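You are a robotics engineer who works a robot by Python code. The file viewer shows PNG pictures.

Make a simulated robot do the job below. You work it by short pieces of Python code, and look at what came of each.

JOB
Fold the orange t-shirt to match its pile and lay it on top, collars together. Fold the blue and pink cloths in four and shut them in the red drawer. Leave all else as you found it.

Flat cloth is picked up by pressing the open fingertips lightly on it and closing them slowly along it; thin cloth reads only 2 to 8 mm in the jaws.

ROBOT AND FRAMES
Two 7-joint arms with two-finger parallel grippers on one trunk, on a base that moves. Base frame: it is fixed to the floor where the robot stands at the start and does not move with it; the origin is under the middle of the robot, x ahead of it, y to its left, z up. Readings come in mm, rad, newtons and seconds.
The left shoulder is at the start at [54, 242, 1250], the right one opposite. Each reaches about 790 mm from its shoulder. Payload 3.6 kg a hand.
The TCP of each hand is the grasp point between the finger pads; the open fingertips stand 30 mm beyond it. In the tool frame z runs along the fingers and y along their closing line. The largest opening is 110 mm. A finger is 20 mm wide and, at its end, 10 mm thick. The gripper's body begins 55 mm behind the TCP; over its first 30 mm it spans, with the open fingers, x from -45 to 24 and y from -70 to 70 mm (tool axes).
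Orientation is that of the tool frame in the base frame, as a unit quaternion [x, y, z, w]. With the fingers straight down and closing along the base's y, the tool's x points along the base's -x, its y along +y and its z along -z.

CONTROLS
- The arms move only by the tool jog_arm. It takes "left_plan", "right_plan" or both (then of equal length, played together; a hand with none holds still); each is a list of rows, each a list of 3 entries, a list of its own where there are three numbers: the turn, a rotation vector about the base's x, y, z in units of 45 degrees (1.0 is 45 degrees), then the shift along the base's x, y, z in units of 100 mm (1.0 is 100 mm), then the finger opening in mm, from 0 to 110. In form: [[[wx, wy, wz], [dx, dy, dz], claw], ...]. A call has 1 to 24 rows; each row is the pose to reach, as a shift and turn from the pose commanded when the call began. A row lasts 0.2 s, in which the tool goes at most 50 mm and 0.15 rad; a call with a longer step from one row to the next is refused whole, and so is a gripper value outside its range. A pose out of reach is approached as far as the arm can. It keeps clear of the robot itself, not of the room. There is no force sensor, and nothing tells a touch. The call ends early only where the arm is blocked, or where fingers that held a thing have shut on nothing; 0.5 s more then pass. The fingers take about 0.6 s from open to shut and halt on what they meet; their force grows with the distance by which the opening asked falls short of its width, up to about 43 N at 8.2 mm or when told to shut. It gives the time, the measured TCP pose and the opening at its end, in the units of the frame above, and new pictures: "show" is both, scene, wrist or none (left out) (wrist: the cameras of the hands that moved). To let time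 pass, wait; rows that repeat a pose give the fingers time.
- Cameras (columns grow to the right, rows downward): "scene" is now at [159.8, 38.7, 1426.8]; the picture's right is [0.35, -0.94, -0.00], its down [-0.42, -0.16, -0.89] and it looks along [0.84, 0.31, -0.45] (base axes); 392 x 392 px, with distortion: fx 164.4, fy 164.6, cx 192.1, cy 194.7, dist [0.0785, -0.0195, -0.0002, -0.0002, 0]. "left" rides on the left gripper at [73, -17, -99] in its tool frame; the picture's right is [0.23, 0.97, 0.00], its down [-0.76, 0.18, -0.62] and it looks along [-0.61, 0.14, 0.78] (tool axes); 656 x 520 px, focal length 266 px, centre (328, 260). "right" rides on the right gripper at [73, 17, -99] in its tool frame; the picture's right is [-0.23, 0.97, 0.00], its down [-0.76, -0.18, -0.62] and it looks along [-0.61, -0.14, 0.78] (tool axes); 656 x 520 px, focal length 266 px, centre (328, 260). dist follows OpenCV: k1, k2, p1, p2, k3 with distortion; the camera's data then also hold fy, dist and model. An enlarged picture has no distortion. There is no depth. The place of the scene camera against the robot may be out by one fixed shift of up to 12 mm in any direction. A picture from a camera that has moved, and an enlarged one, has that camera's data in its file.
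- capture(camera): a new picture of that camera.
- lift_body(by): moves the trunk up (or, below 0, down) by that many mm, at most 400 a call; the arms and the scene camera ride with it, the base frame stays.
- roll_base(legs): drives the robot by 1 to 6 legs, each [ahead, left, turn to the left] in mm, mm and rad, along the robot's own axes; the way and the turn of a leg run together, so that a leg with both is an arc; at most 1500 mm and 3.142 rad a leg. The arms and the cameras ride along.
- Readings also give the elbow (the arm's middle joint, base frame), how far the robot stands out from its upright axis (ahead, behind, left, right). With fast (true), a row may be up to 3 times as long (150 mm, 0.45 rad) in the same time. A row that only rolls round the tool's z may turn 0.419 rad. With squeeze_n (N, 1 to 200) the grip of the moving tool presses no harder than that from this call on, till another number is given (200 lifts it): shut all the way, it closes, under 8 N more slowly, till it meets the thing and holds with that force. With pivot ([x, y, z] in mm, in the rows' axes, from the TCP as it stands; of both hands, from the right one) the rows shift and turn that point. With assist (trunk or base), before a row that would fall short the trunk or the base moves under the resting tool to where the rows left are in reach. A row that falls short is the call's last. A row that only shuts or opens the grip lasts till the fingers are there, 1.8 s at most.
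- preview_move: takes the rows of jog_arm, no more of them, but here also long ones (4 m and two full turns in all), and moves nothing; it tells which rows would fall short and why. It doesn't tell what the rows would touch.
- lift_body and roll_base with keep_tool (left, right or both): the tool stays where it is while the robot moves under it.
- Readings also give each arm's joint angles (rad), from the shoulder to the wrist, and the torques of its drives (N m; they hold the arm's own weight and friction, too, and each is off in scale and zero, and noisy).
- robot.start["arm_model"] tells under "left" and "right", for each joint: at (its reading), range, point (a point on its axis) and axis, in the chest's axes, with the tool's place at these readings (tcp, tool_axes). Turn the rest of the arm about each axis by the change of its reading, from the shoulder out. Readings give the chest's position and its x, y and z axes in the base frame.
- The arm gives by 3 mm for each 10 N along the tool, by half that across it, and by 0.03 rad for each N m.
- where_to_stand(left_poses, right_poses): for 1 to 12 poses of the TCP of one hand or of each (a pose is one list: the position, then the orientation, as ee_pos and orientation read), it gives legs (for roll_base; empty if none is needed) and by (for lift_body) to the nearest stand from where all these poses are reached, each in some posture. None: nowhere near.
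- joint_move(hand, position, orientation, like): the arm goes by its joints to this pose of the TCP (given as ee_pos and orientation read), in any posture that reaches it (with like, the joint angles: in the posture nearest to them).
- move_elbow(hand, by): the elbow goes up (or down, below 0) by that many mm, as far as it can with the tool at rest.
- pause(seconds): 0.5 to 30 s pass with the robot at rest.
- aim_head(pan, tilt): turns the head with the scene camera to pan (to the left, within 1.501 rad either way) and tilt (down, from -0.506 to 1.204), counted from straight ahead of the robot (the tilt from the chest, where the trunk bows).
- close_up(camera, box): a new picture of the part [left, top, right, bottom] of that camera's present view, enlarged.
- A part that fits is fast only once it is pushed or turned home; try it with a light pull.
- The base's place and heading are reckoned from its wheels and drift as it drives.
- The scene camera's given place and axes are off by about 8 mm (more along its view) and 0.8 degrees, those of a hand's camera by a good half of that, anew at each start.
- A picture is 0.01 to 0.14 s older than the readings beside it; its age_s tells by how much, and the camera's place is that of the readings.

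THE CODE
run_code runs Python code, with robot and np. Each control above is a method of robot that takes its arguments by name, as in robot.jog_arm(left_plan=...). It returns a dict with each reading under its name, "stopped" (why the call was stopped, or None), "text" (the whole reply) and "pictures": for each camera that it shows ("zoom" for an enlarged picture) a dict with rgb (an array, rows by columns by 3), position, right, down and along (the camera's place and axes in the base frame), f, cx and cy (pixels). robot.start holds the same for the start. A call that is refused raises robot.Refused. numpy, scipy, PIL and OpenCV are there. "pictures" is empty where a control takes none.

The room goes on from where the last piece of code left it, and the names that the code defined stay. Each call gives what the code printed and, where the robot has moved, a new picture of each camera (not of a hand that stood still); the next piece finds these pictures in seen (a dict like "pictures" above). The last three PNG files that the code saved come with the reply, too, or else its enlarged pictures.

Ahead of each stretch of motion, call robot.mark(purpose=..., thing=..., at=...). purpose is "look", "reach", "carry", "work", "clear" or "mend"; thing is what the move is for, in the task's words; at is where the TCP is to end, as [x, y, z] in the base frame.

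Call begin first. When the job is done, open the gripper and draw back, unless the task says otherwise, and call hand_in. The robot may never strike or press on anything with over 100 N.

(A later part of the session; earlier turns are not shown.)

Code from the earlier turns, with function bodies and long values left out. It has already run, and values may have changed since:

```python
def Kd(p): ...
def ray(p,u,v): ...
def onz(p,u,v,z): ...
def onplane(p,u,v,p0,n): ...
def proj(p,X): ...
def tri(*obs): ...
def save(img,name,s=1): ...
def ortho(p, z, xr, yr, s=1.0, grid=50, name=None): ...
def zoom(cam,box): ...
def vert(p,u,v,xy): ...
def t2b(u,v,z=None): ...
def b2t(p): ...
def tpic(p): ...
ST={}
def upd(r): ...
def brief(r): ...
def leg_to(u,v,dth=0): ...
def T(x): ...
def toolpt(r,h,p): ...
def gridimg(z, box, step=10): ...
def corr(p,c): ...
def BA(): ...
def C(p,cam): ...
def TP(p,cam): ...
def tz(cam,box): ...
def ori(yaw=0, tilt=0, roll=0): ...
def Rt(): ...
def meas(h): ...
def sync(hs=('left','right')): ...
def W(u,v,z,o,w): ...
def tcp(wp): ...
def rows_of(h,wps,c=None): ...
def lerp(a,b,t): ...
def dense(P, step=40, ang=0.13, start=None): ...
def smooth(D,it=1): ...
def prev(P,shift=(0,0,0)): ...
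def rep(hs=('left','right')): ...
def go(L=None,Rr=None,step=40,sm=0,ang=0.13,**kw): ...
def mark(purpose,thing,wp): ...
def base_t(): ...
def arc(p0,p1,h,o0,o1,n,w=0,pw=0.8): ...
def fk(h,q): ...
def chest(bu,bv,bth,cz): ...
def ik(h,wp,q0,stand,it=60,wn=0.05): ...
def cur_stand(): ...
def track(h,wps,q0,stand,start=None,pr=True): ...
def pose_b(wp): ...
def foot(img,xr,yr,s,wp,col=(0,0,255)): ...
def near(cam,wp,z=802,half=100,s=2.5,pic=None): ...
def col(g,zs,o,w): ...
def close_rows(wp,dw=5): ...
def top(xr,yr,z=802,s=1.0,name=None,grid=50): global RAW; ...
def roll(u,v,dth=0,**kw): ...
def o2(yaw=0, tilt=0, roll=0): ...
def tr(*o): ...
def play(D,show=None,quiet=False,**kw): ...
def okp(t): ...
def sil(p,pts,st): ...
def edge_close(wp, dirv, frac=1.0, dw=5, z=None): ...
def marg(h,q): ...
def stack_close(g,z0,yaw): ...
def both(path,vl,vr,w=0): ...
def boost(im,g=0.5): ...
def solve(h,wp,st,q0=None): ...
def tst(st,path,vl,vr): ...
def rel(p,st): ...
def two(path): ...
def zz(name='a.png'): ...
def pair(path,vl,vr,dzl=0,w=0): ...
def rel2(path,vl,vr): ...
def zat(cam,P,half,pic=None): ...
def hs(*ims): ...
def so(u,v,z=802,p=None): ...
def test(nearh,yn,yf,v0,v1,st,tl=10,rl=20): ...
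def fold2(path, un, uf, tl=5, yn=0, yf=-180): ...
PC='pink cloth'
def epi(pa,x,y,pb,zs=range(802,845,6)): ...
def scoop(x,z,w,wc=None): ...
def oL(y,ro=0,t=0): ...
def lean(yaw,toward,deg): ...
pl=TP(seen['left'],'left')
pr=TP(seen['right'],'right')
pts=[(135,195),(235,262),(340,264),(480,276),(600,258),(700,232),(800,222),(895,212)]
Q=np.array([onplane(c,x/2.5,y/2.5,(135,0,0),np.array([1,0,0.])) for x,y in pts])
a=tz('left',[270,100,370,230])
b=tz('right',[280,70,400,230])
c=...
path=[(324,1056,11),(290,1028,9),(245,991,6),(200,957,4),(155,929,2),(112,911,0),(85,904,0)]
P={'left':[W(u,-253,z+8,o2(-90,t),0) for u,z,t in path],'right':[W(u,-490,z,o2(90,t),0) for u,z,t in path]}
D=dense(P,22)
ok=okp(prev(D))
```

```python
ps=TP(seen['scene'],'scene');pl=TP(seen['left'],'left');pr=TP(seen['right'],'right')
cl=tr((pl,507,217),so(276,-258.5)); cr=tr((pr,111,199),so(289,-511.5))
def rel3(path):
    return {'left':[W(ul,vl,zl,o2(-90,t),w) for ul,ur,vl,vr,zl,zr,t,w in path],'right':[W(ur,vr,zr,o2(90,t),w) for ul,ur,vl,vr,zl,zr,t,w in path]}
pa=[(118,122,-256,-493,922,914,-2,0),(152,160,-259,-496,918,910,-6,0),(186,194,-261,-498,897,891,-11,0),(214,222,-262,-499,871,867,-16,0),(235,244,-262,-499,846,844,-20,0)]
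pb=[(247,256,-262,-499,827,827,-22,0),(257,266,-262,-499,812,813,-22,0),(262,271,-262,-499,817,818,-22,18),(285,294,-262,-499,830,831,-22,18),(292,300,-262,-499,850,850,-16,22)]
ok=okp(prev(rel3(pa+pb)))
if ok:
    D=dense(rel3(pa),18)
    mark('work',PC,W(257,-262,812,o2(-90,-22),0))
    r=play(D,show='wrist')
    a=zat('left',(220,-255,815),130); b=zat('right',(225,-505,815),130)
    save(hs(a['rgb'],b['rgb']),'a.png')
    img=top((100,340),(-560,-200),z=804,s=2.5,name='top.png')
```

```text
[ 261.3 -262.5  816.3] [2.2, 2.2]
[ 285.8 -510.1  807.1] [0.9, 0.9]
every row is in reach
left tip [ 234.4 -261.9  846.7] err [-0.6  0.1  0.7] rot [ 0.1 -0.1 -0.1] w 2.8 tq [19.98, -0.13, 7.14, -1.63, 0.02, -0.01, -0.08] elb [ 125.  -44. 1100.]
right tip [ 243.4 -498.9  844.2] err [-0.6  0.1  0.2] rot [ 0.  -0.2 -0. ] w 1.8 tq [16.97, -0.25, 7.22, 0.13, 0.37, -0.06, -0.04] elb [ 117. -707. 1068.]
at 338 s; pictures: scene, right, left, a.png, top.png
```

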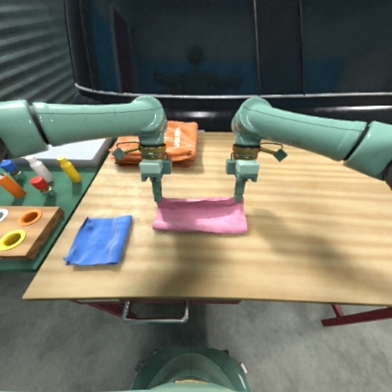

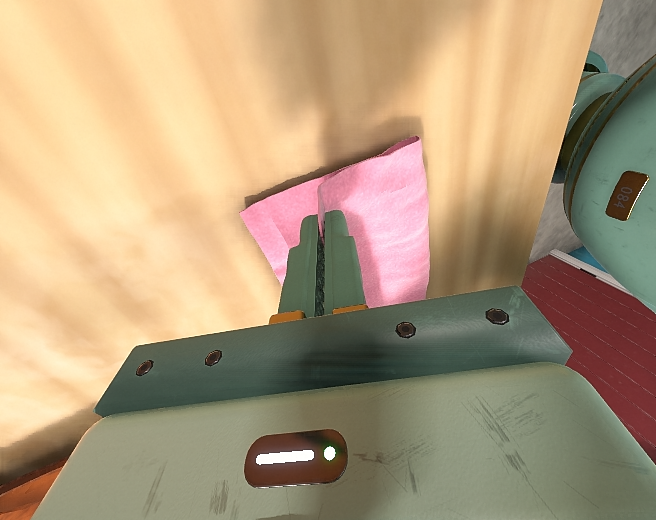

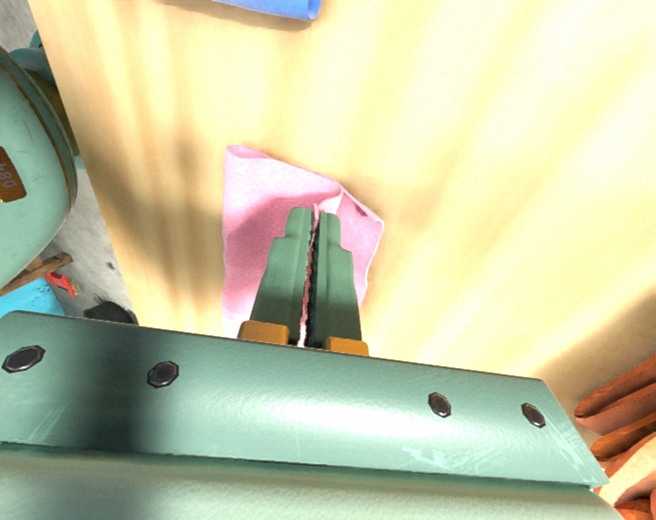

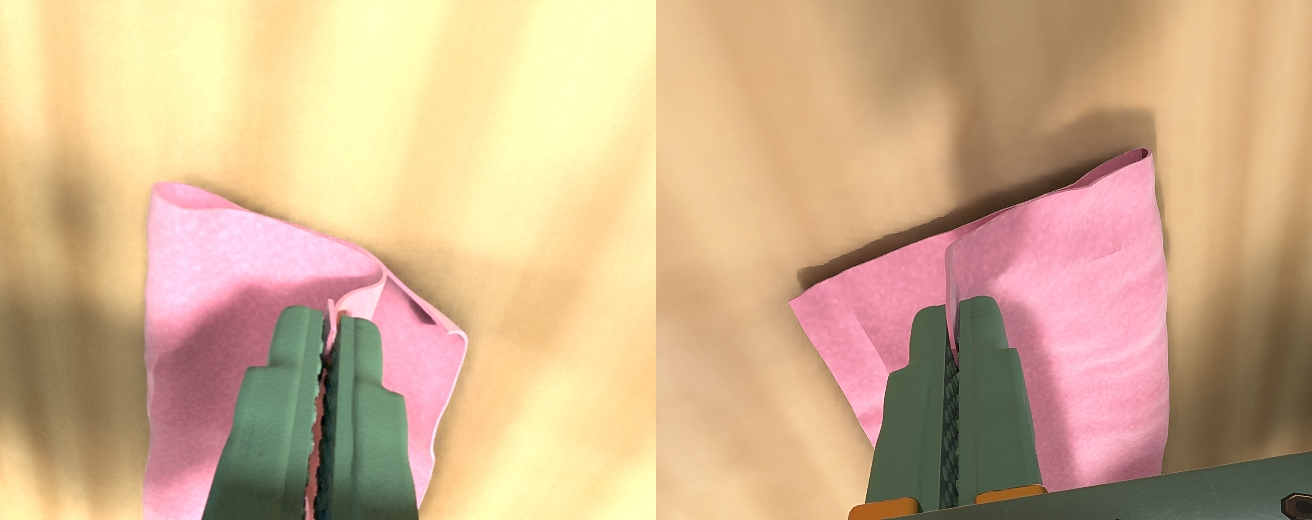

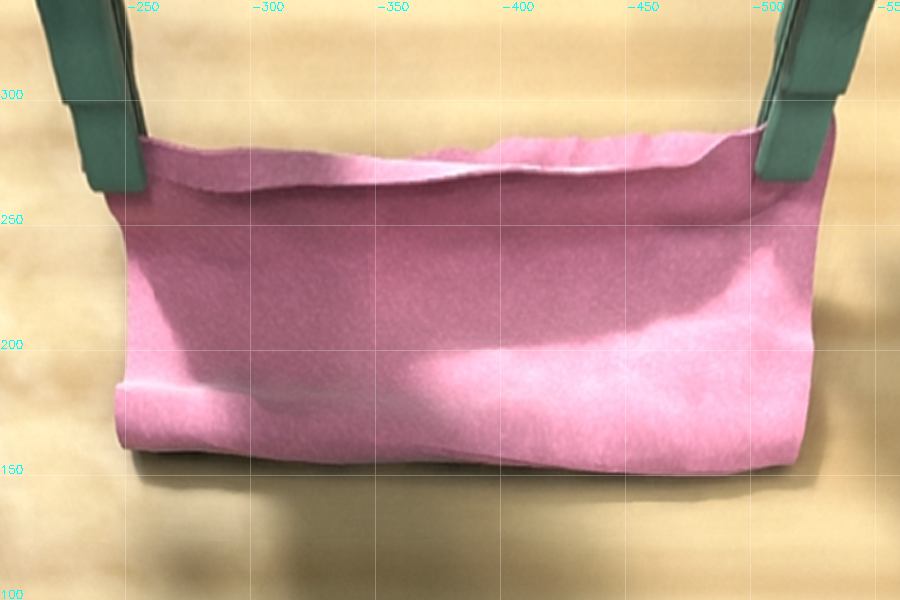

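```python
pb=[(252,257,-260,-500,830,828,-23,0),(265,268,-259,-500,815,814,-25,0),(267,270,-259,-500,814,813,-25,0)]
pc=[(269,272,-259,-500,817,816,-25,14),(273,276,-259,-500,819,818,-25,18),(283,286,-259,-500,822,821,-25,18),(295,298,-259,-500,828,828,-24,18),(303,306,-259,-500,845,845,-18,22),(295,296,-262,-502,880,880,-10,32)]
D=dense(rel3(pb),20);D2=rel3(pc)
ok=okp(prev({h:D[h]+D2[h] for h in D}))
if ok:
    r=play(D,quiet=True)
    mark('clear',PC,D2['left'][-1])
    r=play(D2,show='wrist')
    a=zat('left',(220,-265,805),110); b=zat('right',(225,-495,805),110)
    save(hs(a['rgb'],b['rgb']),'a.png')
    img=top((100,340),(-560,-200),z=804,s=2.5,name='top.png')
```

```text
every row is in reach
left tip [ 294.6 -261.5  880.2] err [-0.4  0.5  0.2] rot [ 0.4 -0.3  0.2] w 31.7 tq [20.08, 0.01, 7.31, -1.28, 0.06, -0.1, -0.09] elb [ 127.  -57. 1111.]
right tip [ 294.8 -501.7  880. ] err [-1.2  0.3  0. ] rot [ 0.2 -0.4 -0.1] w 32.0 tq [17.21, -0.6, 7.62, -0.1, 0.23, 0.1, -0.02] elb [ 120. -701. 1090.]
at 341 s; pictures: scene, right, left, a.png, top.png
```

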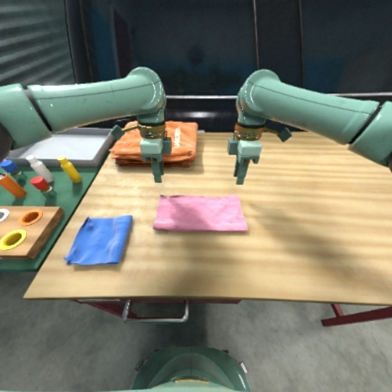

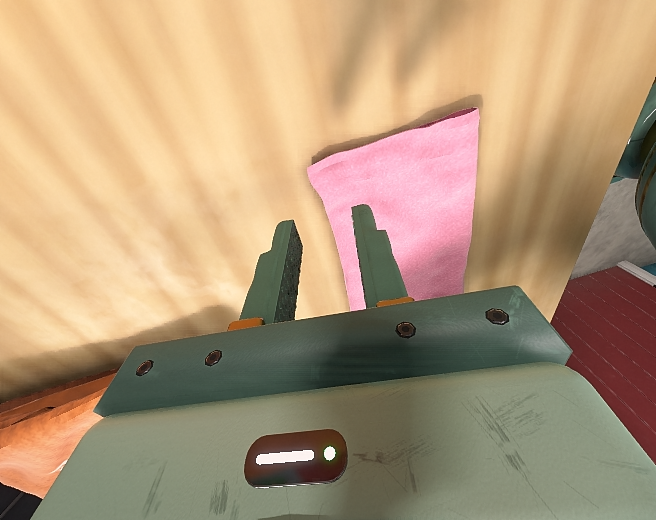

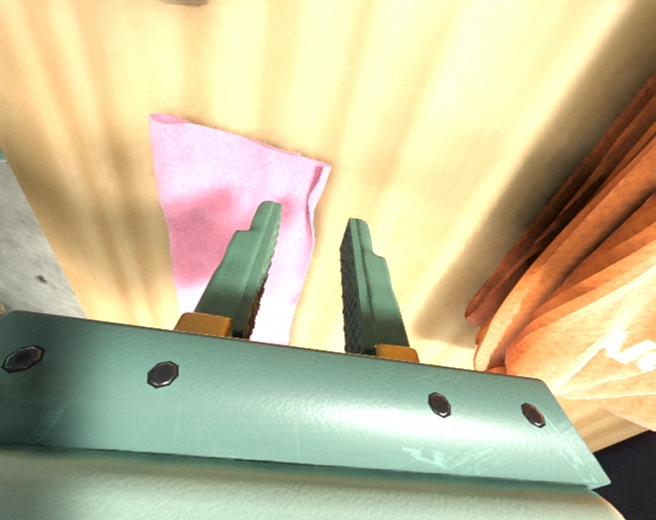

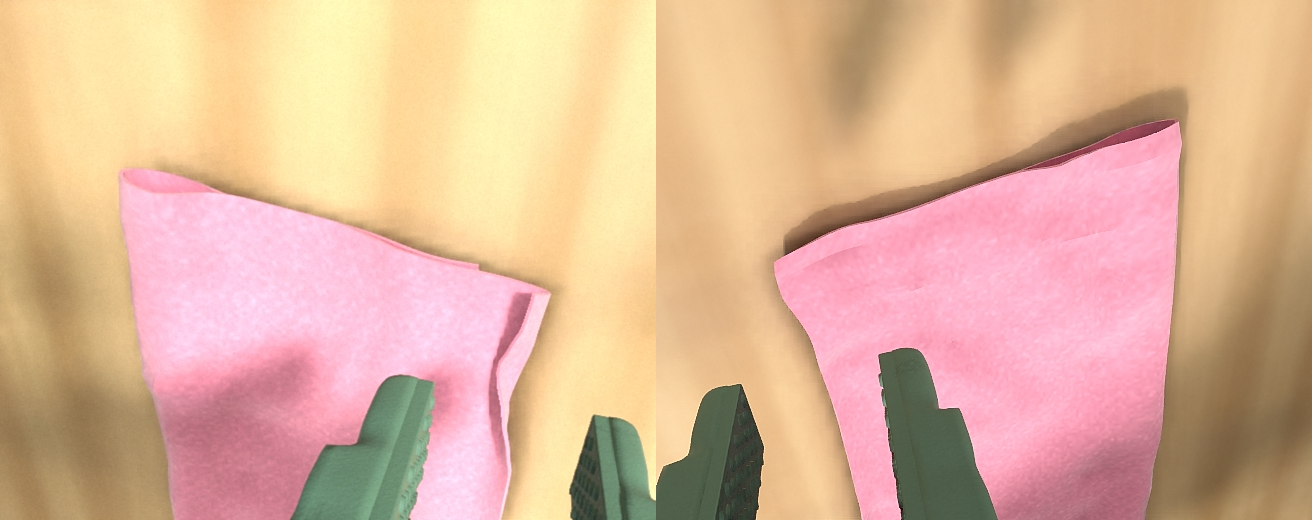

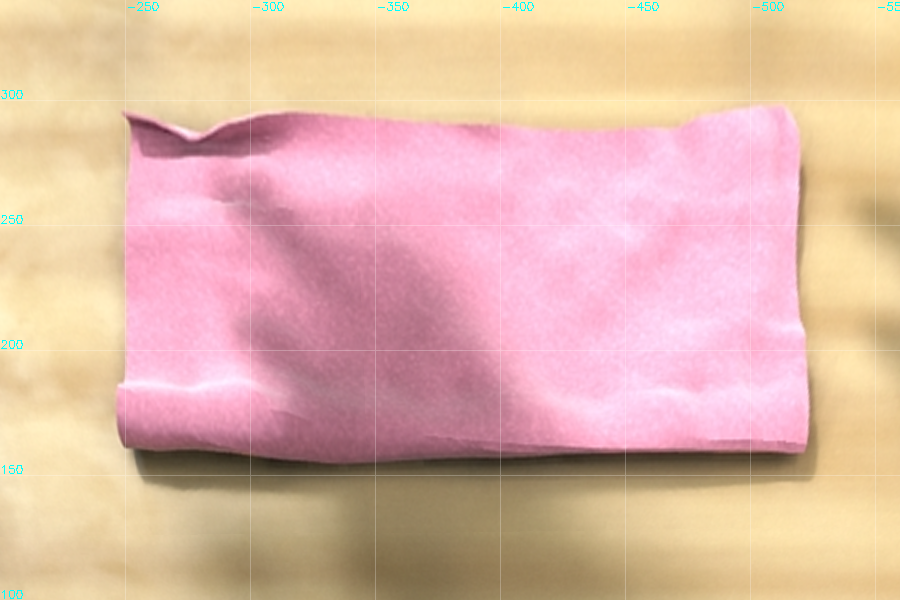

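```python
ps=TP(seen['scene'],'scene');pr=TP(seen['right'],'right')
tr((pr,479,109),so(159,-522,804)); tr((pr,307,167),so(297,-516,804))
gn=W(171,-511,800.5,o2(0,5,5),36); gf=W(272,-509,799,o2(-180,-5,5),36)
P={'left':[W(292,-330,890,o2(-120,-8,1),36),W(282,-430,885,o2(-158,-6,3),36),W(273,-495,868,o2(-178,-5,5),36),W(272,-509,835,gf[1],36)],
   'right':[W(245,-515,890,o2(58,-4,1),36),W(190,-520,885,o2(22,2,3),36),W(172,-514,868,o2(2,5,5),36),W(171,-511,835,gn[1],36)]}
print([np.round(a_[0]-b_[0]) for a_,b_ in zip(P['left'],P['right'])])
D=smooth(dense(P,40))
end=fold2([(-495,800,0,5,5,0),(-385,908,0,-3,-4,0),(-275,815,0,-16,-22,0),(-243,833,0,-10,-20,22)],171,272)
ok=okp(prev({h:P[h]+end[h] for h in P})); print(len(D['left']))
if ok:
    mark('reach',PC,gn)
    r=play(D,show='wrist')
    a=near('left',gf,z=805,half=70,s=4,pic=r['pictures']['left']); b=near('right',gn,z=805,half=70,s=4,pic=r['pictures']['right'])
    save(hs(a,b),'a.png')
```

```text
[ 158.4 -521.1  805.4] [0.4, 0.4]
[ 295.9 -515.7  805.1] [0.2, 0.2]
[array([ 47., 185.,   0.]), array([92., 90.,  0.]), array([101.,  19.,   0.]), array([101.,   2.,   0.])]
left hand would fall short: row 3, 4, 5 (row 3: joint 2 at its end (1 is at the shoulder); short by 28.0 mm and 0.14 rad; another posture of the arm reaches the last pose; with assist the robot looks for a place from which the rows are in reach)
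15
at 341 s; pictures: scene
```

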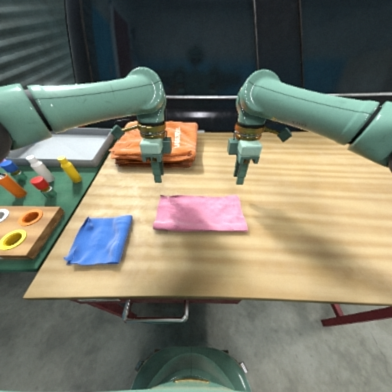

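```python
mark('reach',PC,gn)
r=roll(-265,-408); rep()
P={'left':[W(300,-365,890,o2(-120,-8,1),36),W(285,-440,885,o2(-158,-6,3),36),W(273,-497,868,o2(-178,-5,5),36),W(272,-509,835,gf[1],36)],
   'right':[W(255,-545,890,o2(58,-4,1),36),W(195,-532,885,o2(22,2,3),36),W(172,-515,868,o2(2,5,5),36),W(171,-511,835,gn[1],36)]}
print([np.round(a_[0]-b_[0]) for a_,b_ in zip(P['left'],P['right'])])
D=smooth(dense(P,40))
end=fold2([(-509,800,0,5,5,0),(-385,908,0,-3,-4,0),(-275,815,0,-12,-22,0),(-243,833,0,-6,-20,22)],171,272)
t=prev({h:P[h]+end[h] for h in P}); ok=okp(t); print(len(D['left']))
if ok:
    r=play(D,show='wrist')
    a=near('left',gf,z=805,half=70,s=4,pic=r['pictures']['left']); b=near('right',gn,z=805,half=70,s=4,pic=r['pictures']['right'])
    save(hs(a,b),'a.png')
```

```text
base (array([-262.9, -412.7]), -0.001) None
left tip [ 311.8 -307.3  880.1] err [0. 0. 0.] rot [0. 0. 0.] w 31.7 tq [20.55, -0.2, 7.07, -1.56, 0.04, -0.06, -0.01] elb [ 145. -102. 1110.]
right tip [ 312.7 -547.6  880.2] err [0. 0. 0.] rot [0. 0. 0.] w 32.0 tq [17.62, 0.34, 7.52, 0.19, 0.2, 0.0, 0.0] elb [ 138. -745. 1090.]
[array([ 45., 180.,   0.]), array([90., 92.,  0.]), array([101.,  18.,   0.]), array([101.,   2.,   0.])]
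every row is in reach
15
left tip [ 271.1 -508.3  834.7] err [-0.9  0.7 -0.3] rot [-0.2  0.2 -0. ] w 34.7 tq [18.84, -2.3, 5.05, 0.74, -0.08, 0.1, -0.07] elb [ 123. -291. 1051.]
right tip [ 169.8 -509.7  835.5] err [-1.2  1.3  0.5] rot [-0.1 -0.   0.1] w 35.0 tq [12.3, 0.14, 7.22, 0.06, 0.01, 0.04, 0.0] elb [ 110. -807. 1121.]
at 346 s; pictures: scene, right, left, a.png
```

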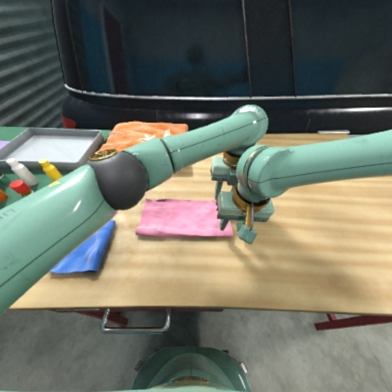

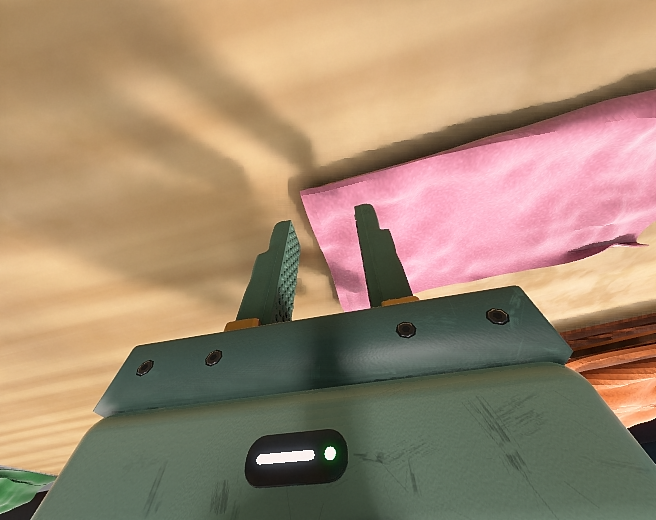

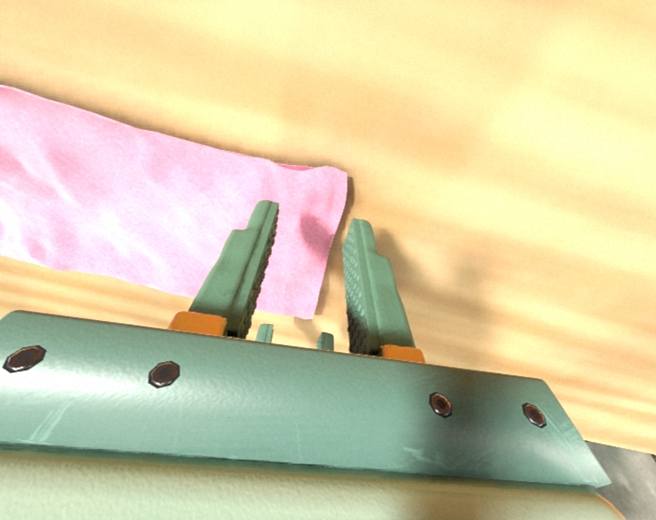

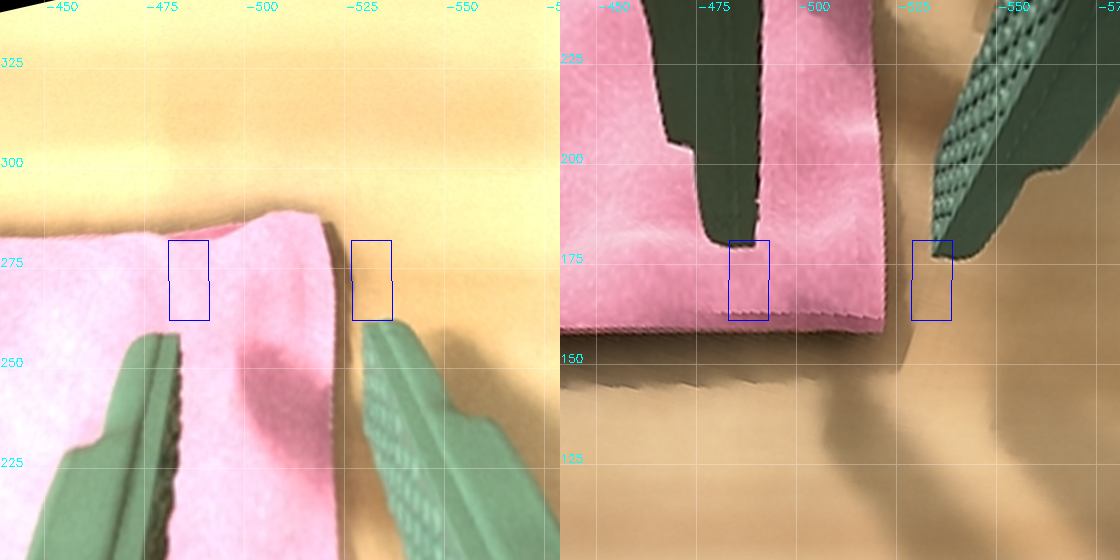

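```python
gn=W(173,-513.5,800.8,o2(0,5,5),36); gf=W(274,-513,799.3,o2(-180,-5,5),36)
L=[W(274,-513,815,gf[1],38),W(274,-513,804,gf[1],36),gf,gf]; Rr=[W(173,-513.5,816,gn[1],38),W(173,-513.5,805,gn[1],36),gn,gn]
r=play({'left':L,'right':Rr})
mark('work',PC,W(170,-275,815,o2(0,5,-12),0))
L=edge_close(gf,(0,1,0),1.0,4); Rr=edge_close(gn,(0,1,0),1.0,4); print(len(L),len(Rr))
pl_=L[-1][0];pr_=Rr[-1][0]
L+=[W(274,pl_[1]+2,815,gf[1],0),W(274,pl_[1]+12,838,gf[1],0)]
Rr+=[W(173,pr_[1]+2,816,gn[1],0),W(173,pr_[1]+12,839,gn[1],0)]
r=play({'left':L,'right':Rr},show='wrist')
a=zat('left',(274,-485,825),90); b=zat('right',(173,-485,825),90)
save(hs(a['rgb'],b['rgb']),'a.png')
```

```text
left tip [ 273.5 -512.7  802.7] err [-0.5  0.3  3.4] rot [-0.3  0.1 -0.1] w 37.5 tq [15.13, -2.43, 3.56, 0.49, -0.22, 0.35, -0.09] elb [ 114. -303. 1036.]
right tip [ 172.5 -512.7  804. ] err [-0.5  0.8  3.2] rot [-0.3  0.   0. ] w 38.0 tq [11.32, -0.93, 4.77, 0.13, 0.26, 0.26, 0.07] elb [ 110. -806. 1099.]
9 9
left tip [ 273.4 -484.9  838.5] err [-0.6  0.1  0.5] rot [ 0.1 -0.1  0.2] w 2.3 tq [18.98, -1.78, 5.74, 0.99, -0.23, 0.0, -0.13] elb [ 134. -262. 1047.]
right tip [ 172.3 -485.   839.4] err [-0.7  0.5  0.4] rot [-0.2  0.  -0.2] w 1.8 tq [12.46, 0.24, 7.48, -0.26, -0.03, 0.11, 0.04] elb [ 121. -783. 1125.]
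at 350 s; pictures: scene, right, left, a.png
```

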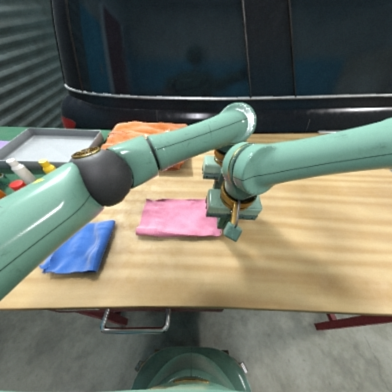

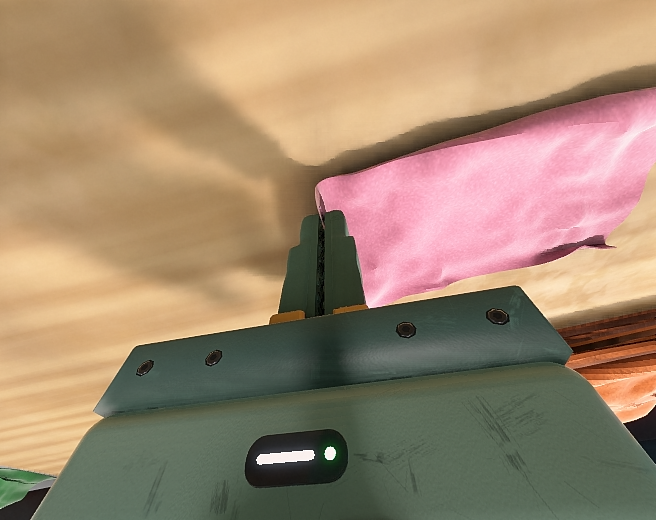

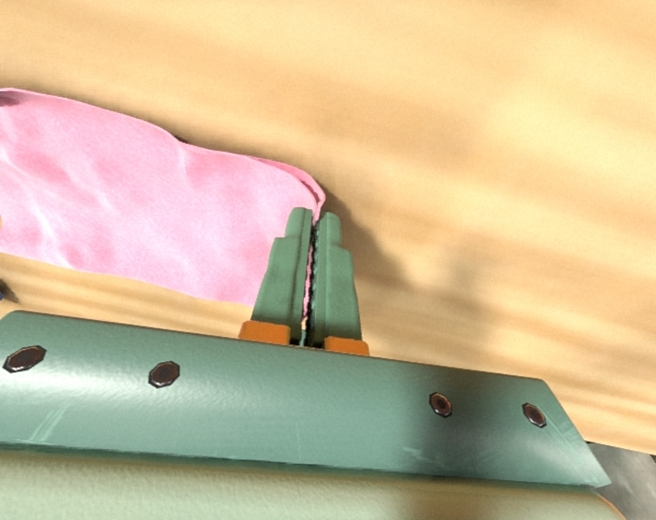

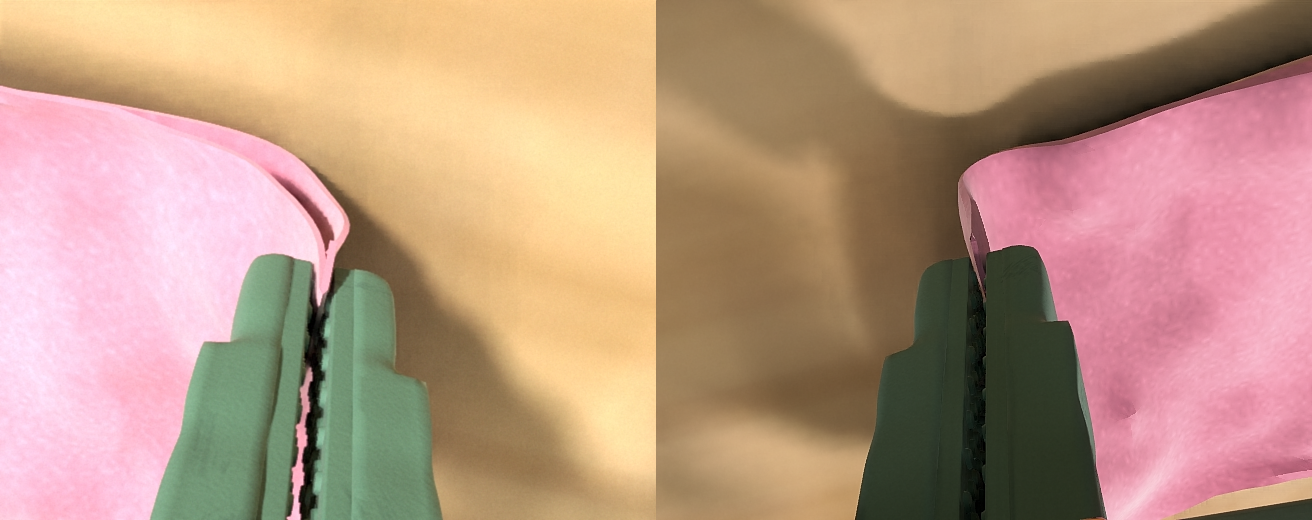

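```python
pa=[(-455,870,0,3,3,0),(-420,902,0,0,0,0),(-386,915,0,-3,-4,0),(-350,899,0,-6,-10,0),(-318,872,0,-9,-16,0),(-293,846,0,-12,-20,0)]
D=dense(fold2(pa,173,274),18); ok=okp(prev(D));print(len(D['left']))
if ok:
    r=play(D,show='wrist')
    a=ortho(TP(r['pictures']['left'],'left'),804,(130,320),(-420,-220),s=3,grid=25);b=ortho(TP(r['pictures']['right'],'right'),804,(130,320),(-420,-220),s=3,grid=25)
    save(hs(a,b),'a.png')
```

```text
every row is in reach
18
right tip [ 172.2 -291.9  847.9] err [-0.8  1.1  0.9] rot [0.3 0.1 0.1] w 1.8 tq [13.23, 1.51, 7.12, -2.32, -0.07, -0.12, -0.01] elb [ 120. -523. 1145.]
left tip [ 273.7 -292.   845.8] err [-0.3  1.  -0.2] rot [0.2 0.3 0.1] w 2.3 tq [18.61, 0.0, 6.74, 1.3, 0.07, 0.23, -0.04] elb [ 92. -20. 989.]
at 354 s; pictures: scene, right, left, a.png
```

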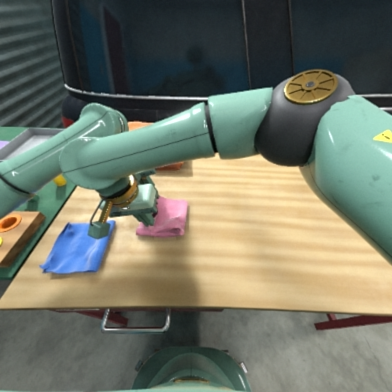

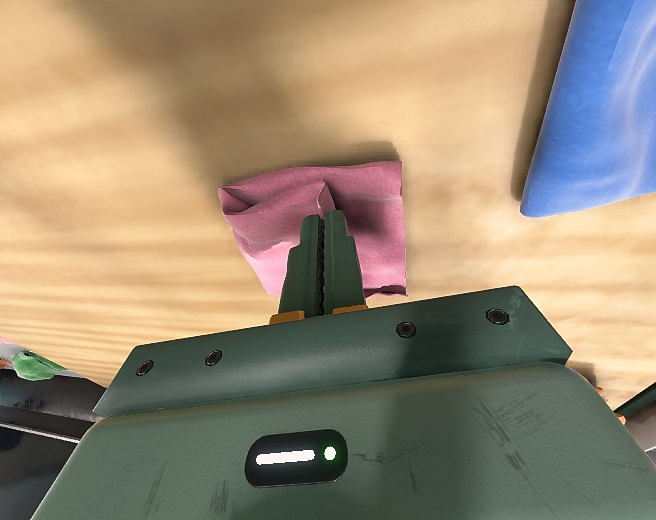

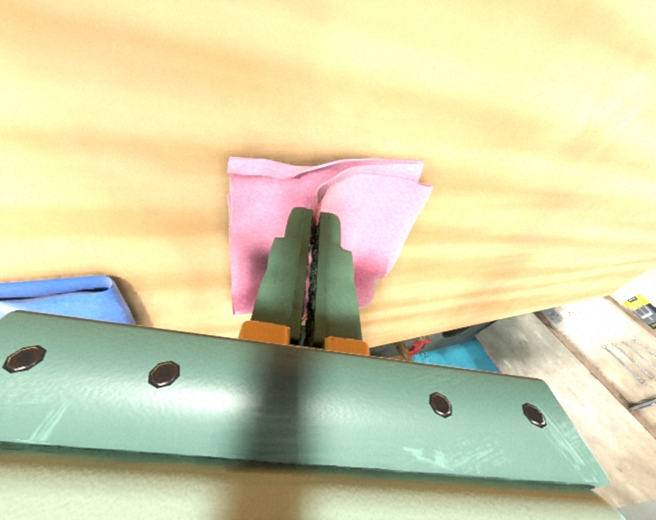

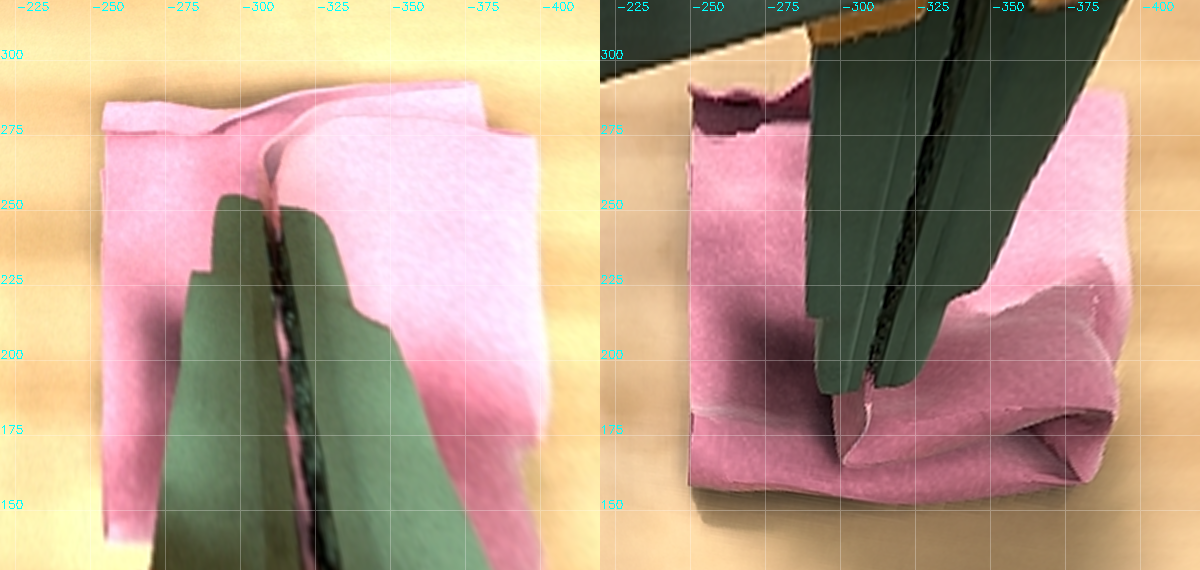

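```python
pb=[(-280,829,0,-13,-22,0),(-269,816,0,-13,-22,0),(-267,815,0,-13,-22,0)]
pc=[(-265,817,0,-13,-22,14),(-262,819,0,-13,-22,18),(-254,821,0,-13,-22,18),(-245,826,0,-10,-22,18),(-238,836,0,-6,-20,20),(-238,853,0,-2,-14,24),(-246,885,0,0,-8,30)]
D=dense(fold2(pb,171,275),20); D2=fold2(pc,171,275)
ok=okp(prev({h:D[h]+D2[h] for h in D}))
if ok:
    r=play(D,quiet=True)
    mark('clear',PC,D2['left'][-1])
    r=play(D2,show='wrist')
    a=ortho(TP(r['pictures']['left'],'left'),808,(130,320),(-420,-220),s=3,grid=25);b=ortho(TP(r['pictures']['right'],'right'),808,(130,320),(-420,-220),s=3,grid=25)
    save(hs(a,b),'a.png')
    img=top((20,340),(-450,0),z=808,s=2.2,name='top.png')
```

```text
right hand would fall short: row 6, 7, 8 (row 6: joint 2 at its end (1 is at the shoulder); short by 3.0 mm and 0.0 rad; another posture of the arm reaches the last pose; with assist the robot looks for a place from which the rows are in reach)
at 354 s; pictures: scene
```

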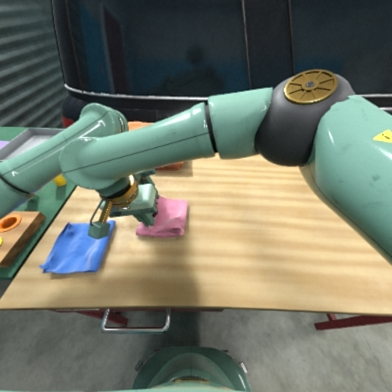

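```python
pc=[(-265,817,0,-12,-22,14),(-262,819,0,-11,-22,18),(-254,821,0,-9,-22,18),(-245,826,0,-6,-22,18),(-238,836,0,-3,-20,20),(-238,853,0,0,-14,24),(-246,885,0,0,-8,30)]
D=dense(fold2(pb,171,275),20); D2=fold2(pc,171,275)
ok=okp(prev({h:D[h]+D2[h] for h in D}))
if ok:
    r=play(D,quiet=True)
    mark('clear',PC,D2['left'][-1])
    r=play(D2,show='wrist')
    a=ortho(TP(r['pictures']['left'],'left'),808,(130,320),(-420,-220),s=3,grid=25);b=ortho(TP(r['pictures']['right'],'right'),808,(130,320),(-420,-220),s=3,grid=25)
    save(hs(a,b),'a.png')
    img=top((20,340),(-450,0),z=808,s=2.2,name='top.png')
```

```text
every row is in reach
right tip [ 170.1 -245.   886.8] err [-0.9  1.   0.8] rot [0.1 0.2 0.1] w 30.4 tq [13.13, -0.44, 7.15, -0.7, 0.2, -0.12, 0.06] elb [ 129. -534. 1102.]
left tip [ 274.9 -245.2  885.4] err [-0.1  0.8  0.4] rot [0.3 0.1 0.1] w 30.4 tq [18.39, 0.74, 7.27, 0.27, 0.1, 0.08, -0.1] elb [ 102.   -9. 1039.]
at 357 s; pictures: scene, right, left, a.png, top.png
```

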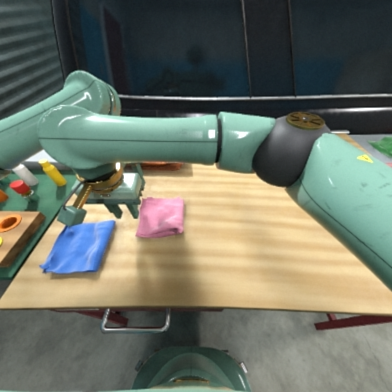

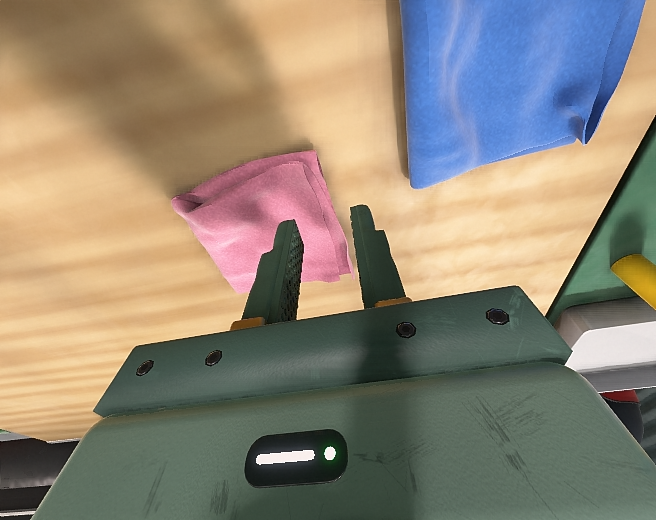

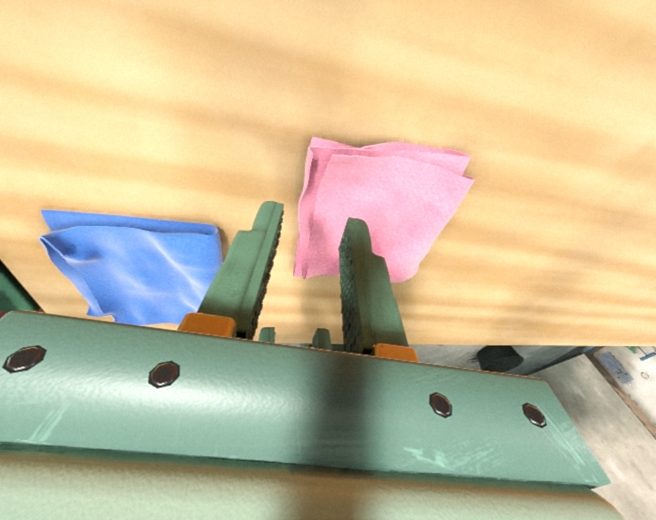

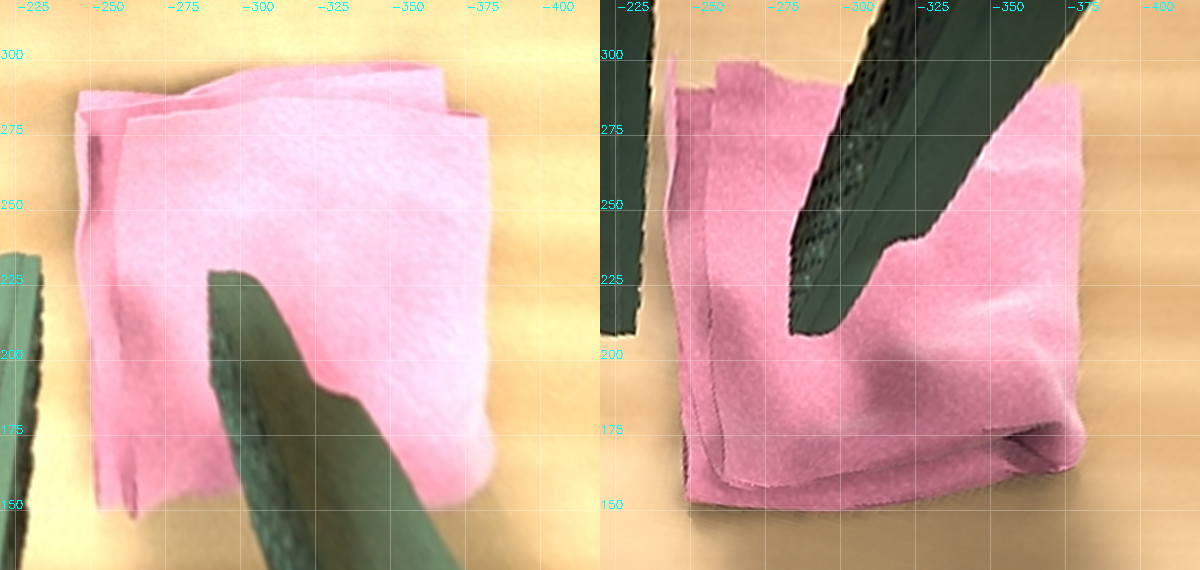

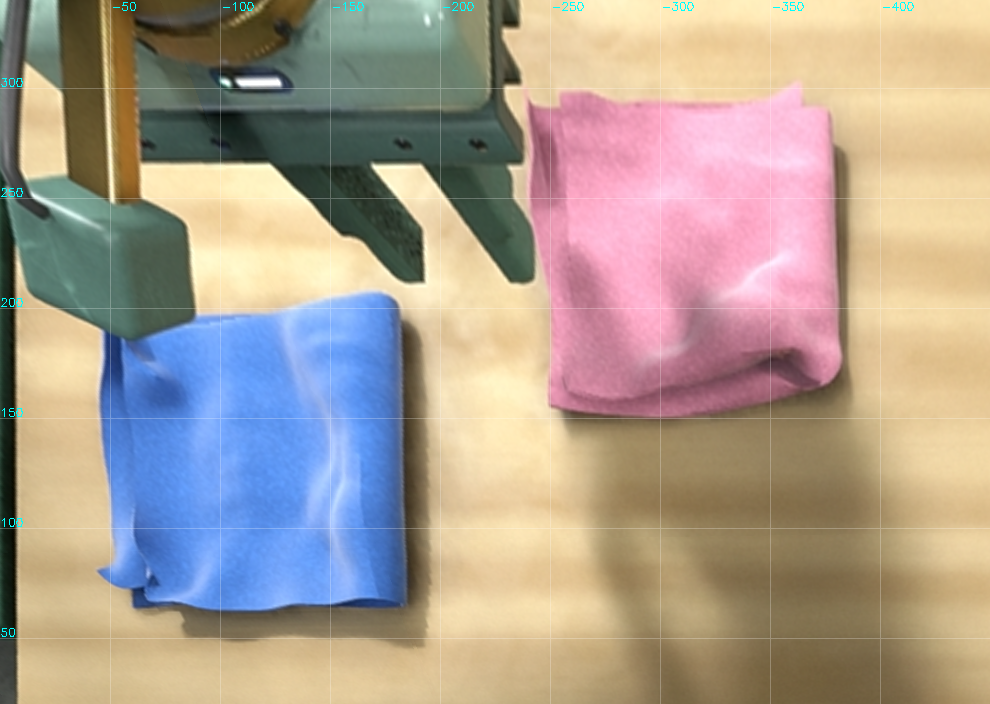

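```python
Zs=zat('scene',(-25,-269,730),45); save(Zs['rgb'],'a.png',2.5)
import io,contextlib
def q(P,shift):
    with contextlib.redirect_stdout(io.StringIO()):
        t=prev(P,shift)
    return t
(bu,bv),_=base_t()
for vb in (-413,-360,-310):
  for tau in (35,50,70,90):
    for ro in (0,-20,-40):
        o=oL(-90,ro,tau);f=o.apply([0,0,1]);bar=np.array([-34,-250,727.]);tip=bar+f*15
        P={'left':[W(60,-150,900,o2(-120,10),30),(tip-f*60,o,30),(tip,o,30),(tip-[100,0,0],o,0),(tip-[200,0,0],o,0)],
           'right':[W(60,-480,950,o2(0,0),30)]*5}
        t=q(P,(bu+475,bv-vb,0))
        print(vb,tau,ro,t[:150].replace('\n',' '))
```

```text
-413 35 0 left hand would fall short: row 5 (row 5: joint 4 at its end (1 is at the shoulder); short by 83.0 mm and 0.0 rad; the last pose is in reach with the 
-413 35 -20 left hand would fall short: row 5 (row 5: joint 4 at its end (1 is at the shoulder); short by 87.0 mm and 0.0 rad; the last pose is in reach with the 
-413 35 -40 every row is in reach
-413 50 0 left hand would fall short: row 5 (row 5: the arm would meet the robot's body; short by 67.0 mm and 0.0 rad; the last pose is in reach with the trunk 
-413 50 -20 every row is in reach
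-413 50 -40 every row is in reach
-413 70 0 every row is in reach
-413 70 -20 every row is in reach
-413 70 -40 every row is in reach
-413 90 0 every row is in reach
-413 90 -20 every row is in reach
-413 90 -40 every row is in reach
-360 35 0 left hand would fall short: row 5 (row 5: the arm would meet the robot's body; short by 100.0 mm and 0.0 rad; the last pose is in reach with the trunk
-360 35 -20 left hand would fall short: row 5 (row 5: joint 4 at its end (1 is at the shoulder); short by 68.0 mm and 0.0 rad; the last pose is in reach with the 
-360 35 -40 every row is in reach
-360 50 0 left hand would fall short: row 4, 5 (row 4: the arm would meet the robot's body; short by 18.0 mm and 0.0 rad; the last pose is in reach with the tru
-360 50 -20 left hand would fall short: row 5 (row 5: the arm would meet the robot's body; short by 31.0 mm and 0.0 rad; the last pose is in reach with the trunk 
-360 50 -40 every row is in reach
-360 70 0 left hand would fall short: row 5 (row 5: the arm would meet the robot's body; short by 94.0 mm and 0.0 rad; the last pose is in reach with the trunk 
-360 70 -20 every row is in reach
-360 70 -40 every row is in reach
-360 90 0 left hand would fall short: row 5 (row 5: the arm would meet the robot's body; short by 31.0 mm and 0.0 rad; no clear posture reaches the last pose fr
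-360 90 -20 every row is in reach
-360 90 -40 every row is in reach
-310 35 0 left hand would fall short: row 4, 5 (row 4: the arm would meet the robot's body; short by 22.0 mm and 0.0 rad; the last pose is in reach with the tru
-310 35 -20 left hand would fall short: row 5 (row 5: the arm would meet the robot's body; short by 75.0 mm and 0.0 rad; the last pose is in reach with the trunk 
-310 35 -40 every row is in reach
-310 50 0 left hand would fall short: row 2, 4, 5 (row 2: the arm would meet the robot's body; short by 10.0 mm and 0.035 rad; the last pose is in reach with th
-310 50 -20 left hand would fall short: row 5 (row 5: the arm would meet the robot's body; short by 83.0 mm and 0.0 rad; the last pose is in reach with the trunk 
-310 50 -40 every row is in reach
-310 70 0 left hand would fall short: row 4, 5 (row 4: the arm would meet the robot's body; short by 18.0 mm and 0.0 rad; no clear posture reaches the last pose
-310 70 -20 left hand would fall short: row 5 (row 5: the arm would meet the robot's body; short by 47.0 mm and 0.0 rad; the last pose is in reach with the trunk 
-310 70 -40 every row is in reach
-310 90 0 left hand would fall short: row 5 (row 5: the arm would meet the robot's body; short by 55.0 mm and 0.0 rad; no clear posture reaches the last pose fr
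-310 90 -20 every row is in reach
-310 90 -40 every row is in reach
at 357 s; pictures: scene, a.png
```

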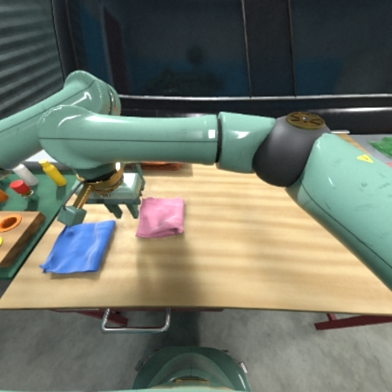

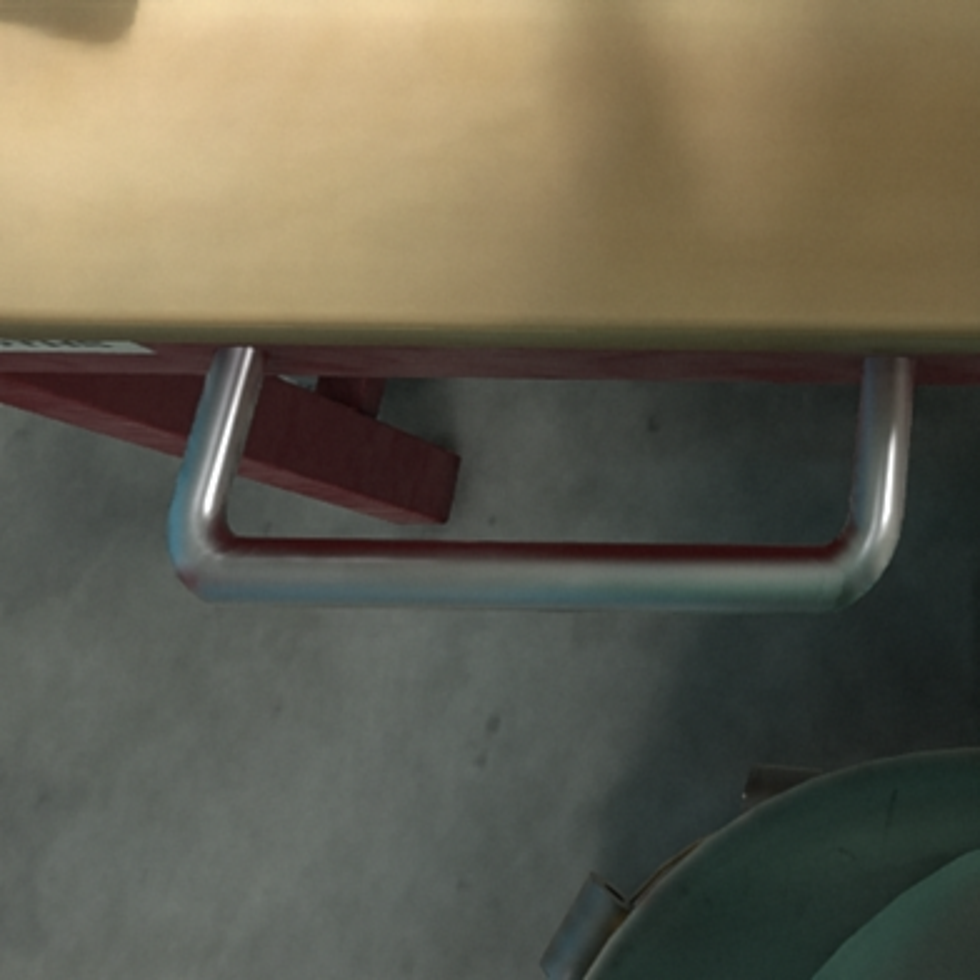

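```python
print('start',b2t([0,0,0]),ST['stands out'],ST['trunk travel left (down, up)'],ST['chest position'])
pl=TP(robot.capture(camera='left')['pictures']['left'],'left');pr=TP(robot.capture(camera='right')['pictures']['right'],'right')
for vb in (-413,-385):
  for ub in (-455,-475):
    sh=(bu-ub,bv-vb,0)
    ob=o2(0,0,6)
    for name,P in (('pink',{'right':[W(100,-450,900,o2(0,5),40),W(222,-365,850,o2(0,5,6),40),W(222,-365,802,o2(0,5,6),40),W(200,-300,950,o2(0,5,0),0),W(-100,-290,900,o2(0,0,0),0),W(-100,-400,710,o2(0,0,10),0)],'left':[W(0,-50,950,o2(-90),30)]*6}),
                   ('blueL',{'left':[W(100,-150,900,o2(-90,0),40),W(132,-170,850,o2(0,0,6),40),W(132,-170,802,o2(0,0,6),40),W(132,-100,950,o2(0,0,0),0),W(-100,-100,900,o2(0,0,0),0),W(-100,-210,710,o2(0,0,10),0)],'right':[W(0,-550,950,o2(0),30)]*6}),
                   ('blueL180',{'left':[W(100,-150,900,o2(-180,0),40),W(132,-170,850,o2(-180,0,6),40),W(132,-170,802,o2(-180,0,6),40),W(132,-100,950,o2(-180,0,0),0),W(-100,-100,900,o2(-180,0,0),0),W(-100,-210,710,o2(-180,0,10),0)],'right':[W(0,-550,950,o2(0),30)]*6})):
        print(vb,ub,name,q(P,sh)[:200])
```

```text
start [-842.59692239  -54.27980219    0.        ] [650.0, 280.0, 480.0, 310.0] [-216.0, 547.0] [736.1, -150.9, 1103.1]
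-413 -455 pink right hand would fall short: row 2, 3, 4, 5 (row 2: the arm is stretched; short by 15.0 mm and 0.017 rad; another posture of the arm reaches the last pose; with assist the robot looks for a place from
-413 -455 blueL left hand would fall short: row 2, 3, 4, 5, 6 (row 2: joint 6, 7 at its end (1 is at the shoulder); short by 18.0 mm and 1.309 rad; another posture of the arm reaches the last pose; with assist the ro
-413 -455 blueL180 every row is in reach
-413 -475 pink right hand would fall short: row 2, 3, 4, 5 (row 2: the arm is stretched; short by 35.0 mm and 0.017 rad; another posture of the arm reaches the last pose; with assist the robot looks for a place from
-413 -475 blueL left hand would fall short: row 2, 3, 4, 5, 6 (row 2: joint 6, 7 at its end (1 is at the shoulder); short by 19.0 mm and 1.396 rad; the last pose is in reach with the trunk moved by 50.0 mm; with assi
-413 -475 blueL180 every row is in reach
-385 -455 pink right hand would fall short: row 3, 4 (row 3: the arm is stretched; short by 36.0 mm and 0.0 rad; another posture of the arm reaches the last pose; with assist the robot looks for a place from which t
-385 -455 blueL left hand would fall short: row 2, 3, 4, 5, 6 (row 2: joint 6, 7 at its end (1 is at the shoulder); short by 17.0 mm and 1.257 rad; another posture of the arm reaches the last pose; with assist the ro
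-385 -455 blueL180 every row is in reach
-385 -475 pink right hand would fall short: row 2, 3, 4, 5 (row 2: the arm is stretched; short by 23.0 mm and 0.017 rad; another posture of the arm reaches the last pose; with assist the robot looks for a place from
-385 -475 blueL left hand would fall short: row 2, 3, 4, 5, 6 (row 2: joint 6, 7 at its end (1 is at the shoulder); short by 19.0 mm and 1.326 rad; the last pose is in reach with the trunk moved by 50.0 mm; with assi
-385 -475 blueL180 every row is in reach
at 357 s; pictures: scene
```

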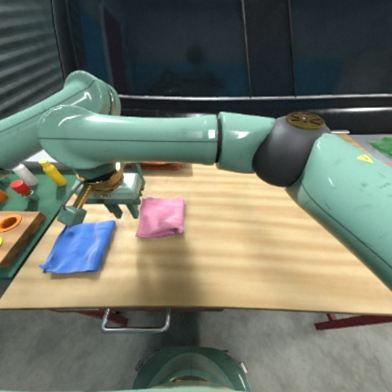

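```python
og=o2(0,0,7); g=W(229,-368,801.3,og,46)
P={'left':[W(250,-190,910,o2(-160,0,-4),30),W(200,-140,920,o2(-125,8),30),W(160,-120,920,o2(-95,18),30)],
   'right':[W(190,-300,890,o2(0,3,3),40),W(225,-360,870,o2(0,0,6),46),W(229,-368,842,og,46)]}
D=smooth(dense(P,36)); ok=okp(prev(D));print(len(D['left']))
if ok:
    mark('reach',PC,g)
    r=play(D,show='wrist')
    save(near('right',g,z=808,half=90,s=4,pic=r['pictures']['right']),'a.png')
```

```text
every row is in reach
13
left tip [ 160.2 -119.3  920.6] err [0.2 0.7 0.6] rot [-0.2 -0.2  0.1] w 30.4 tq [9.09, 1.02, 6.42, -2.08, -0.27, 0.06, -0.08] elb [ -57.  127. 1094.]
right tip [ 228.2 -367.1  842.4] err [-0.8  0.9  0.4] rot [-0.4  0.3 -0. ] w 46.2 tq [16.07, -1.54, 7.77, 0.7, 0.16, 0.08, 0.08] elb [ 146. -670. 1048.]
at 360 s; pictures: scene, right, left, a.png
```

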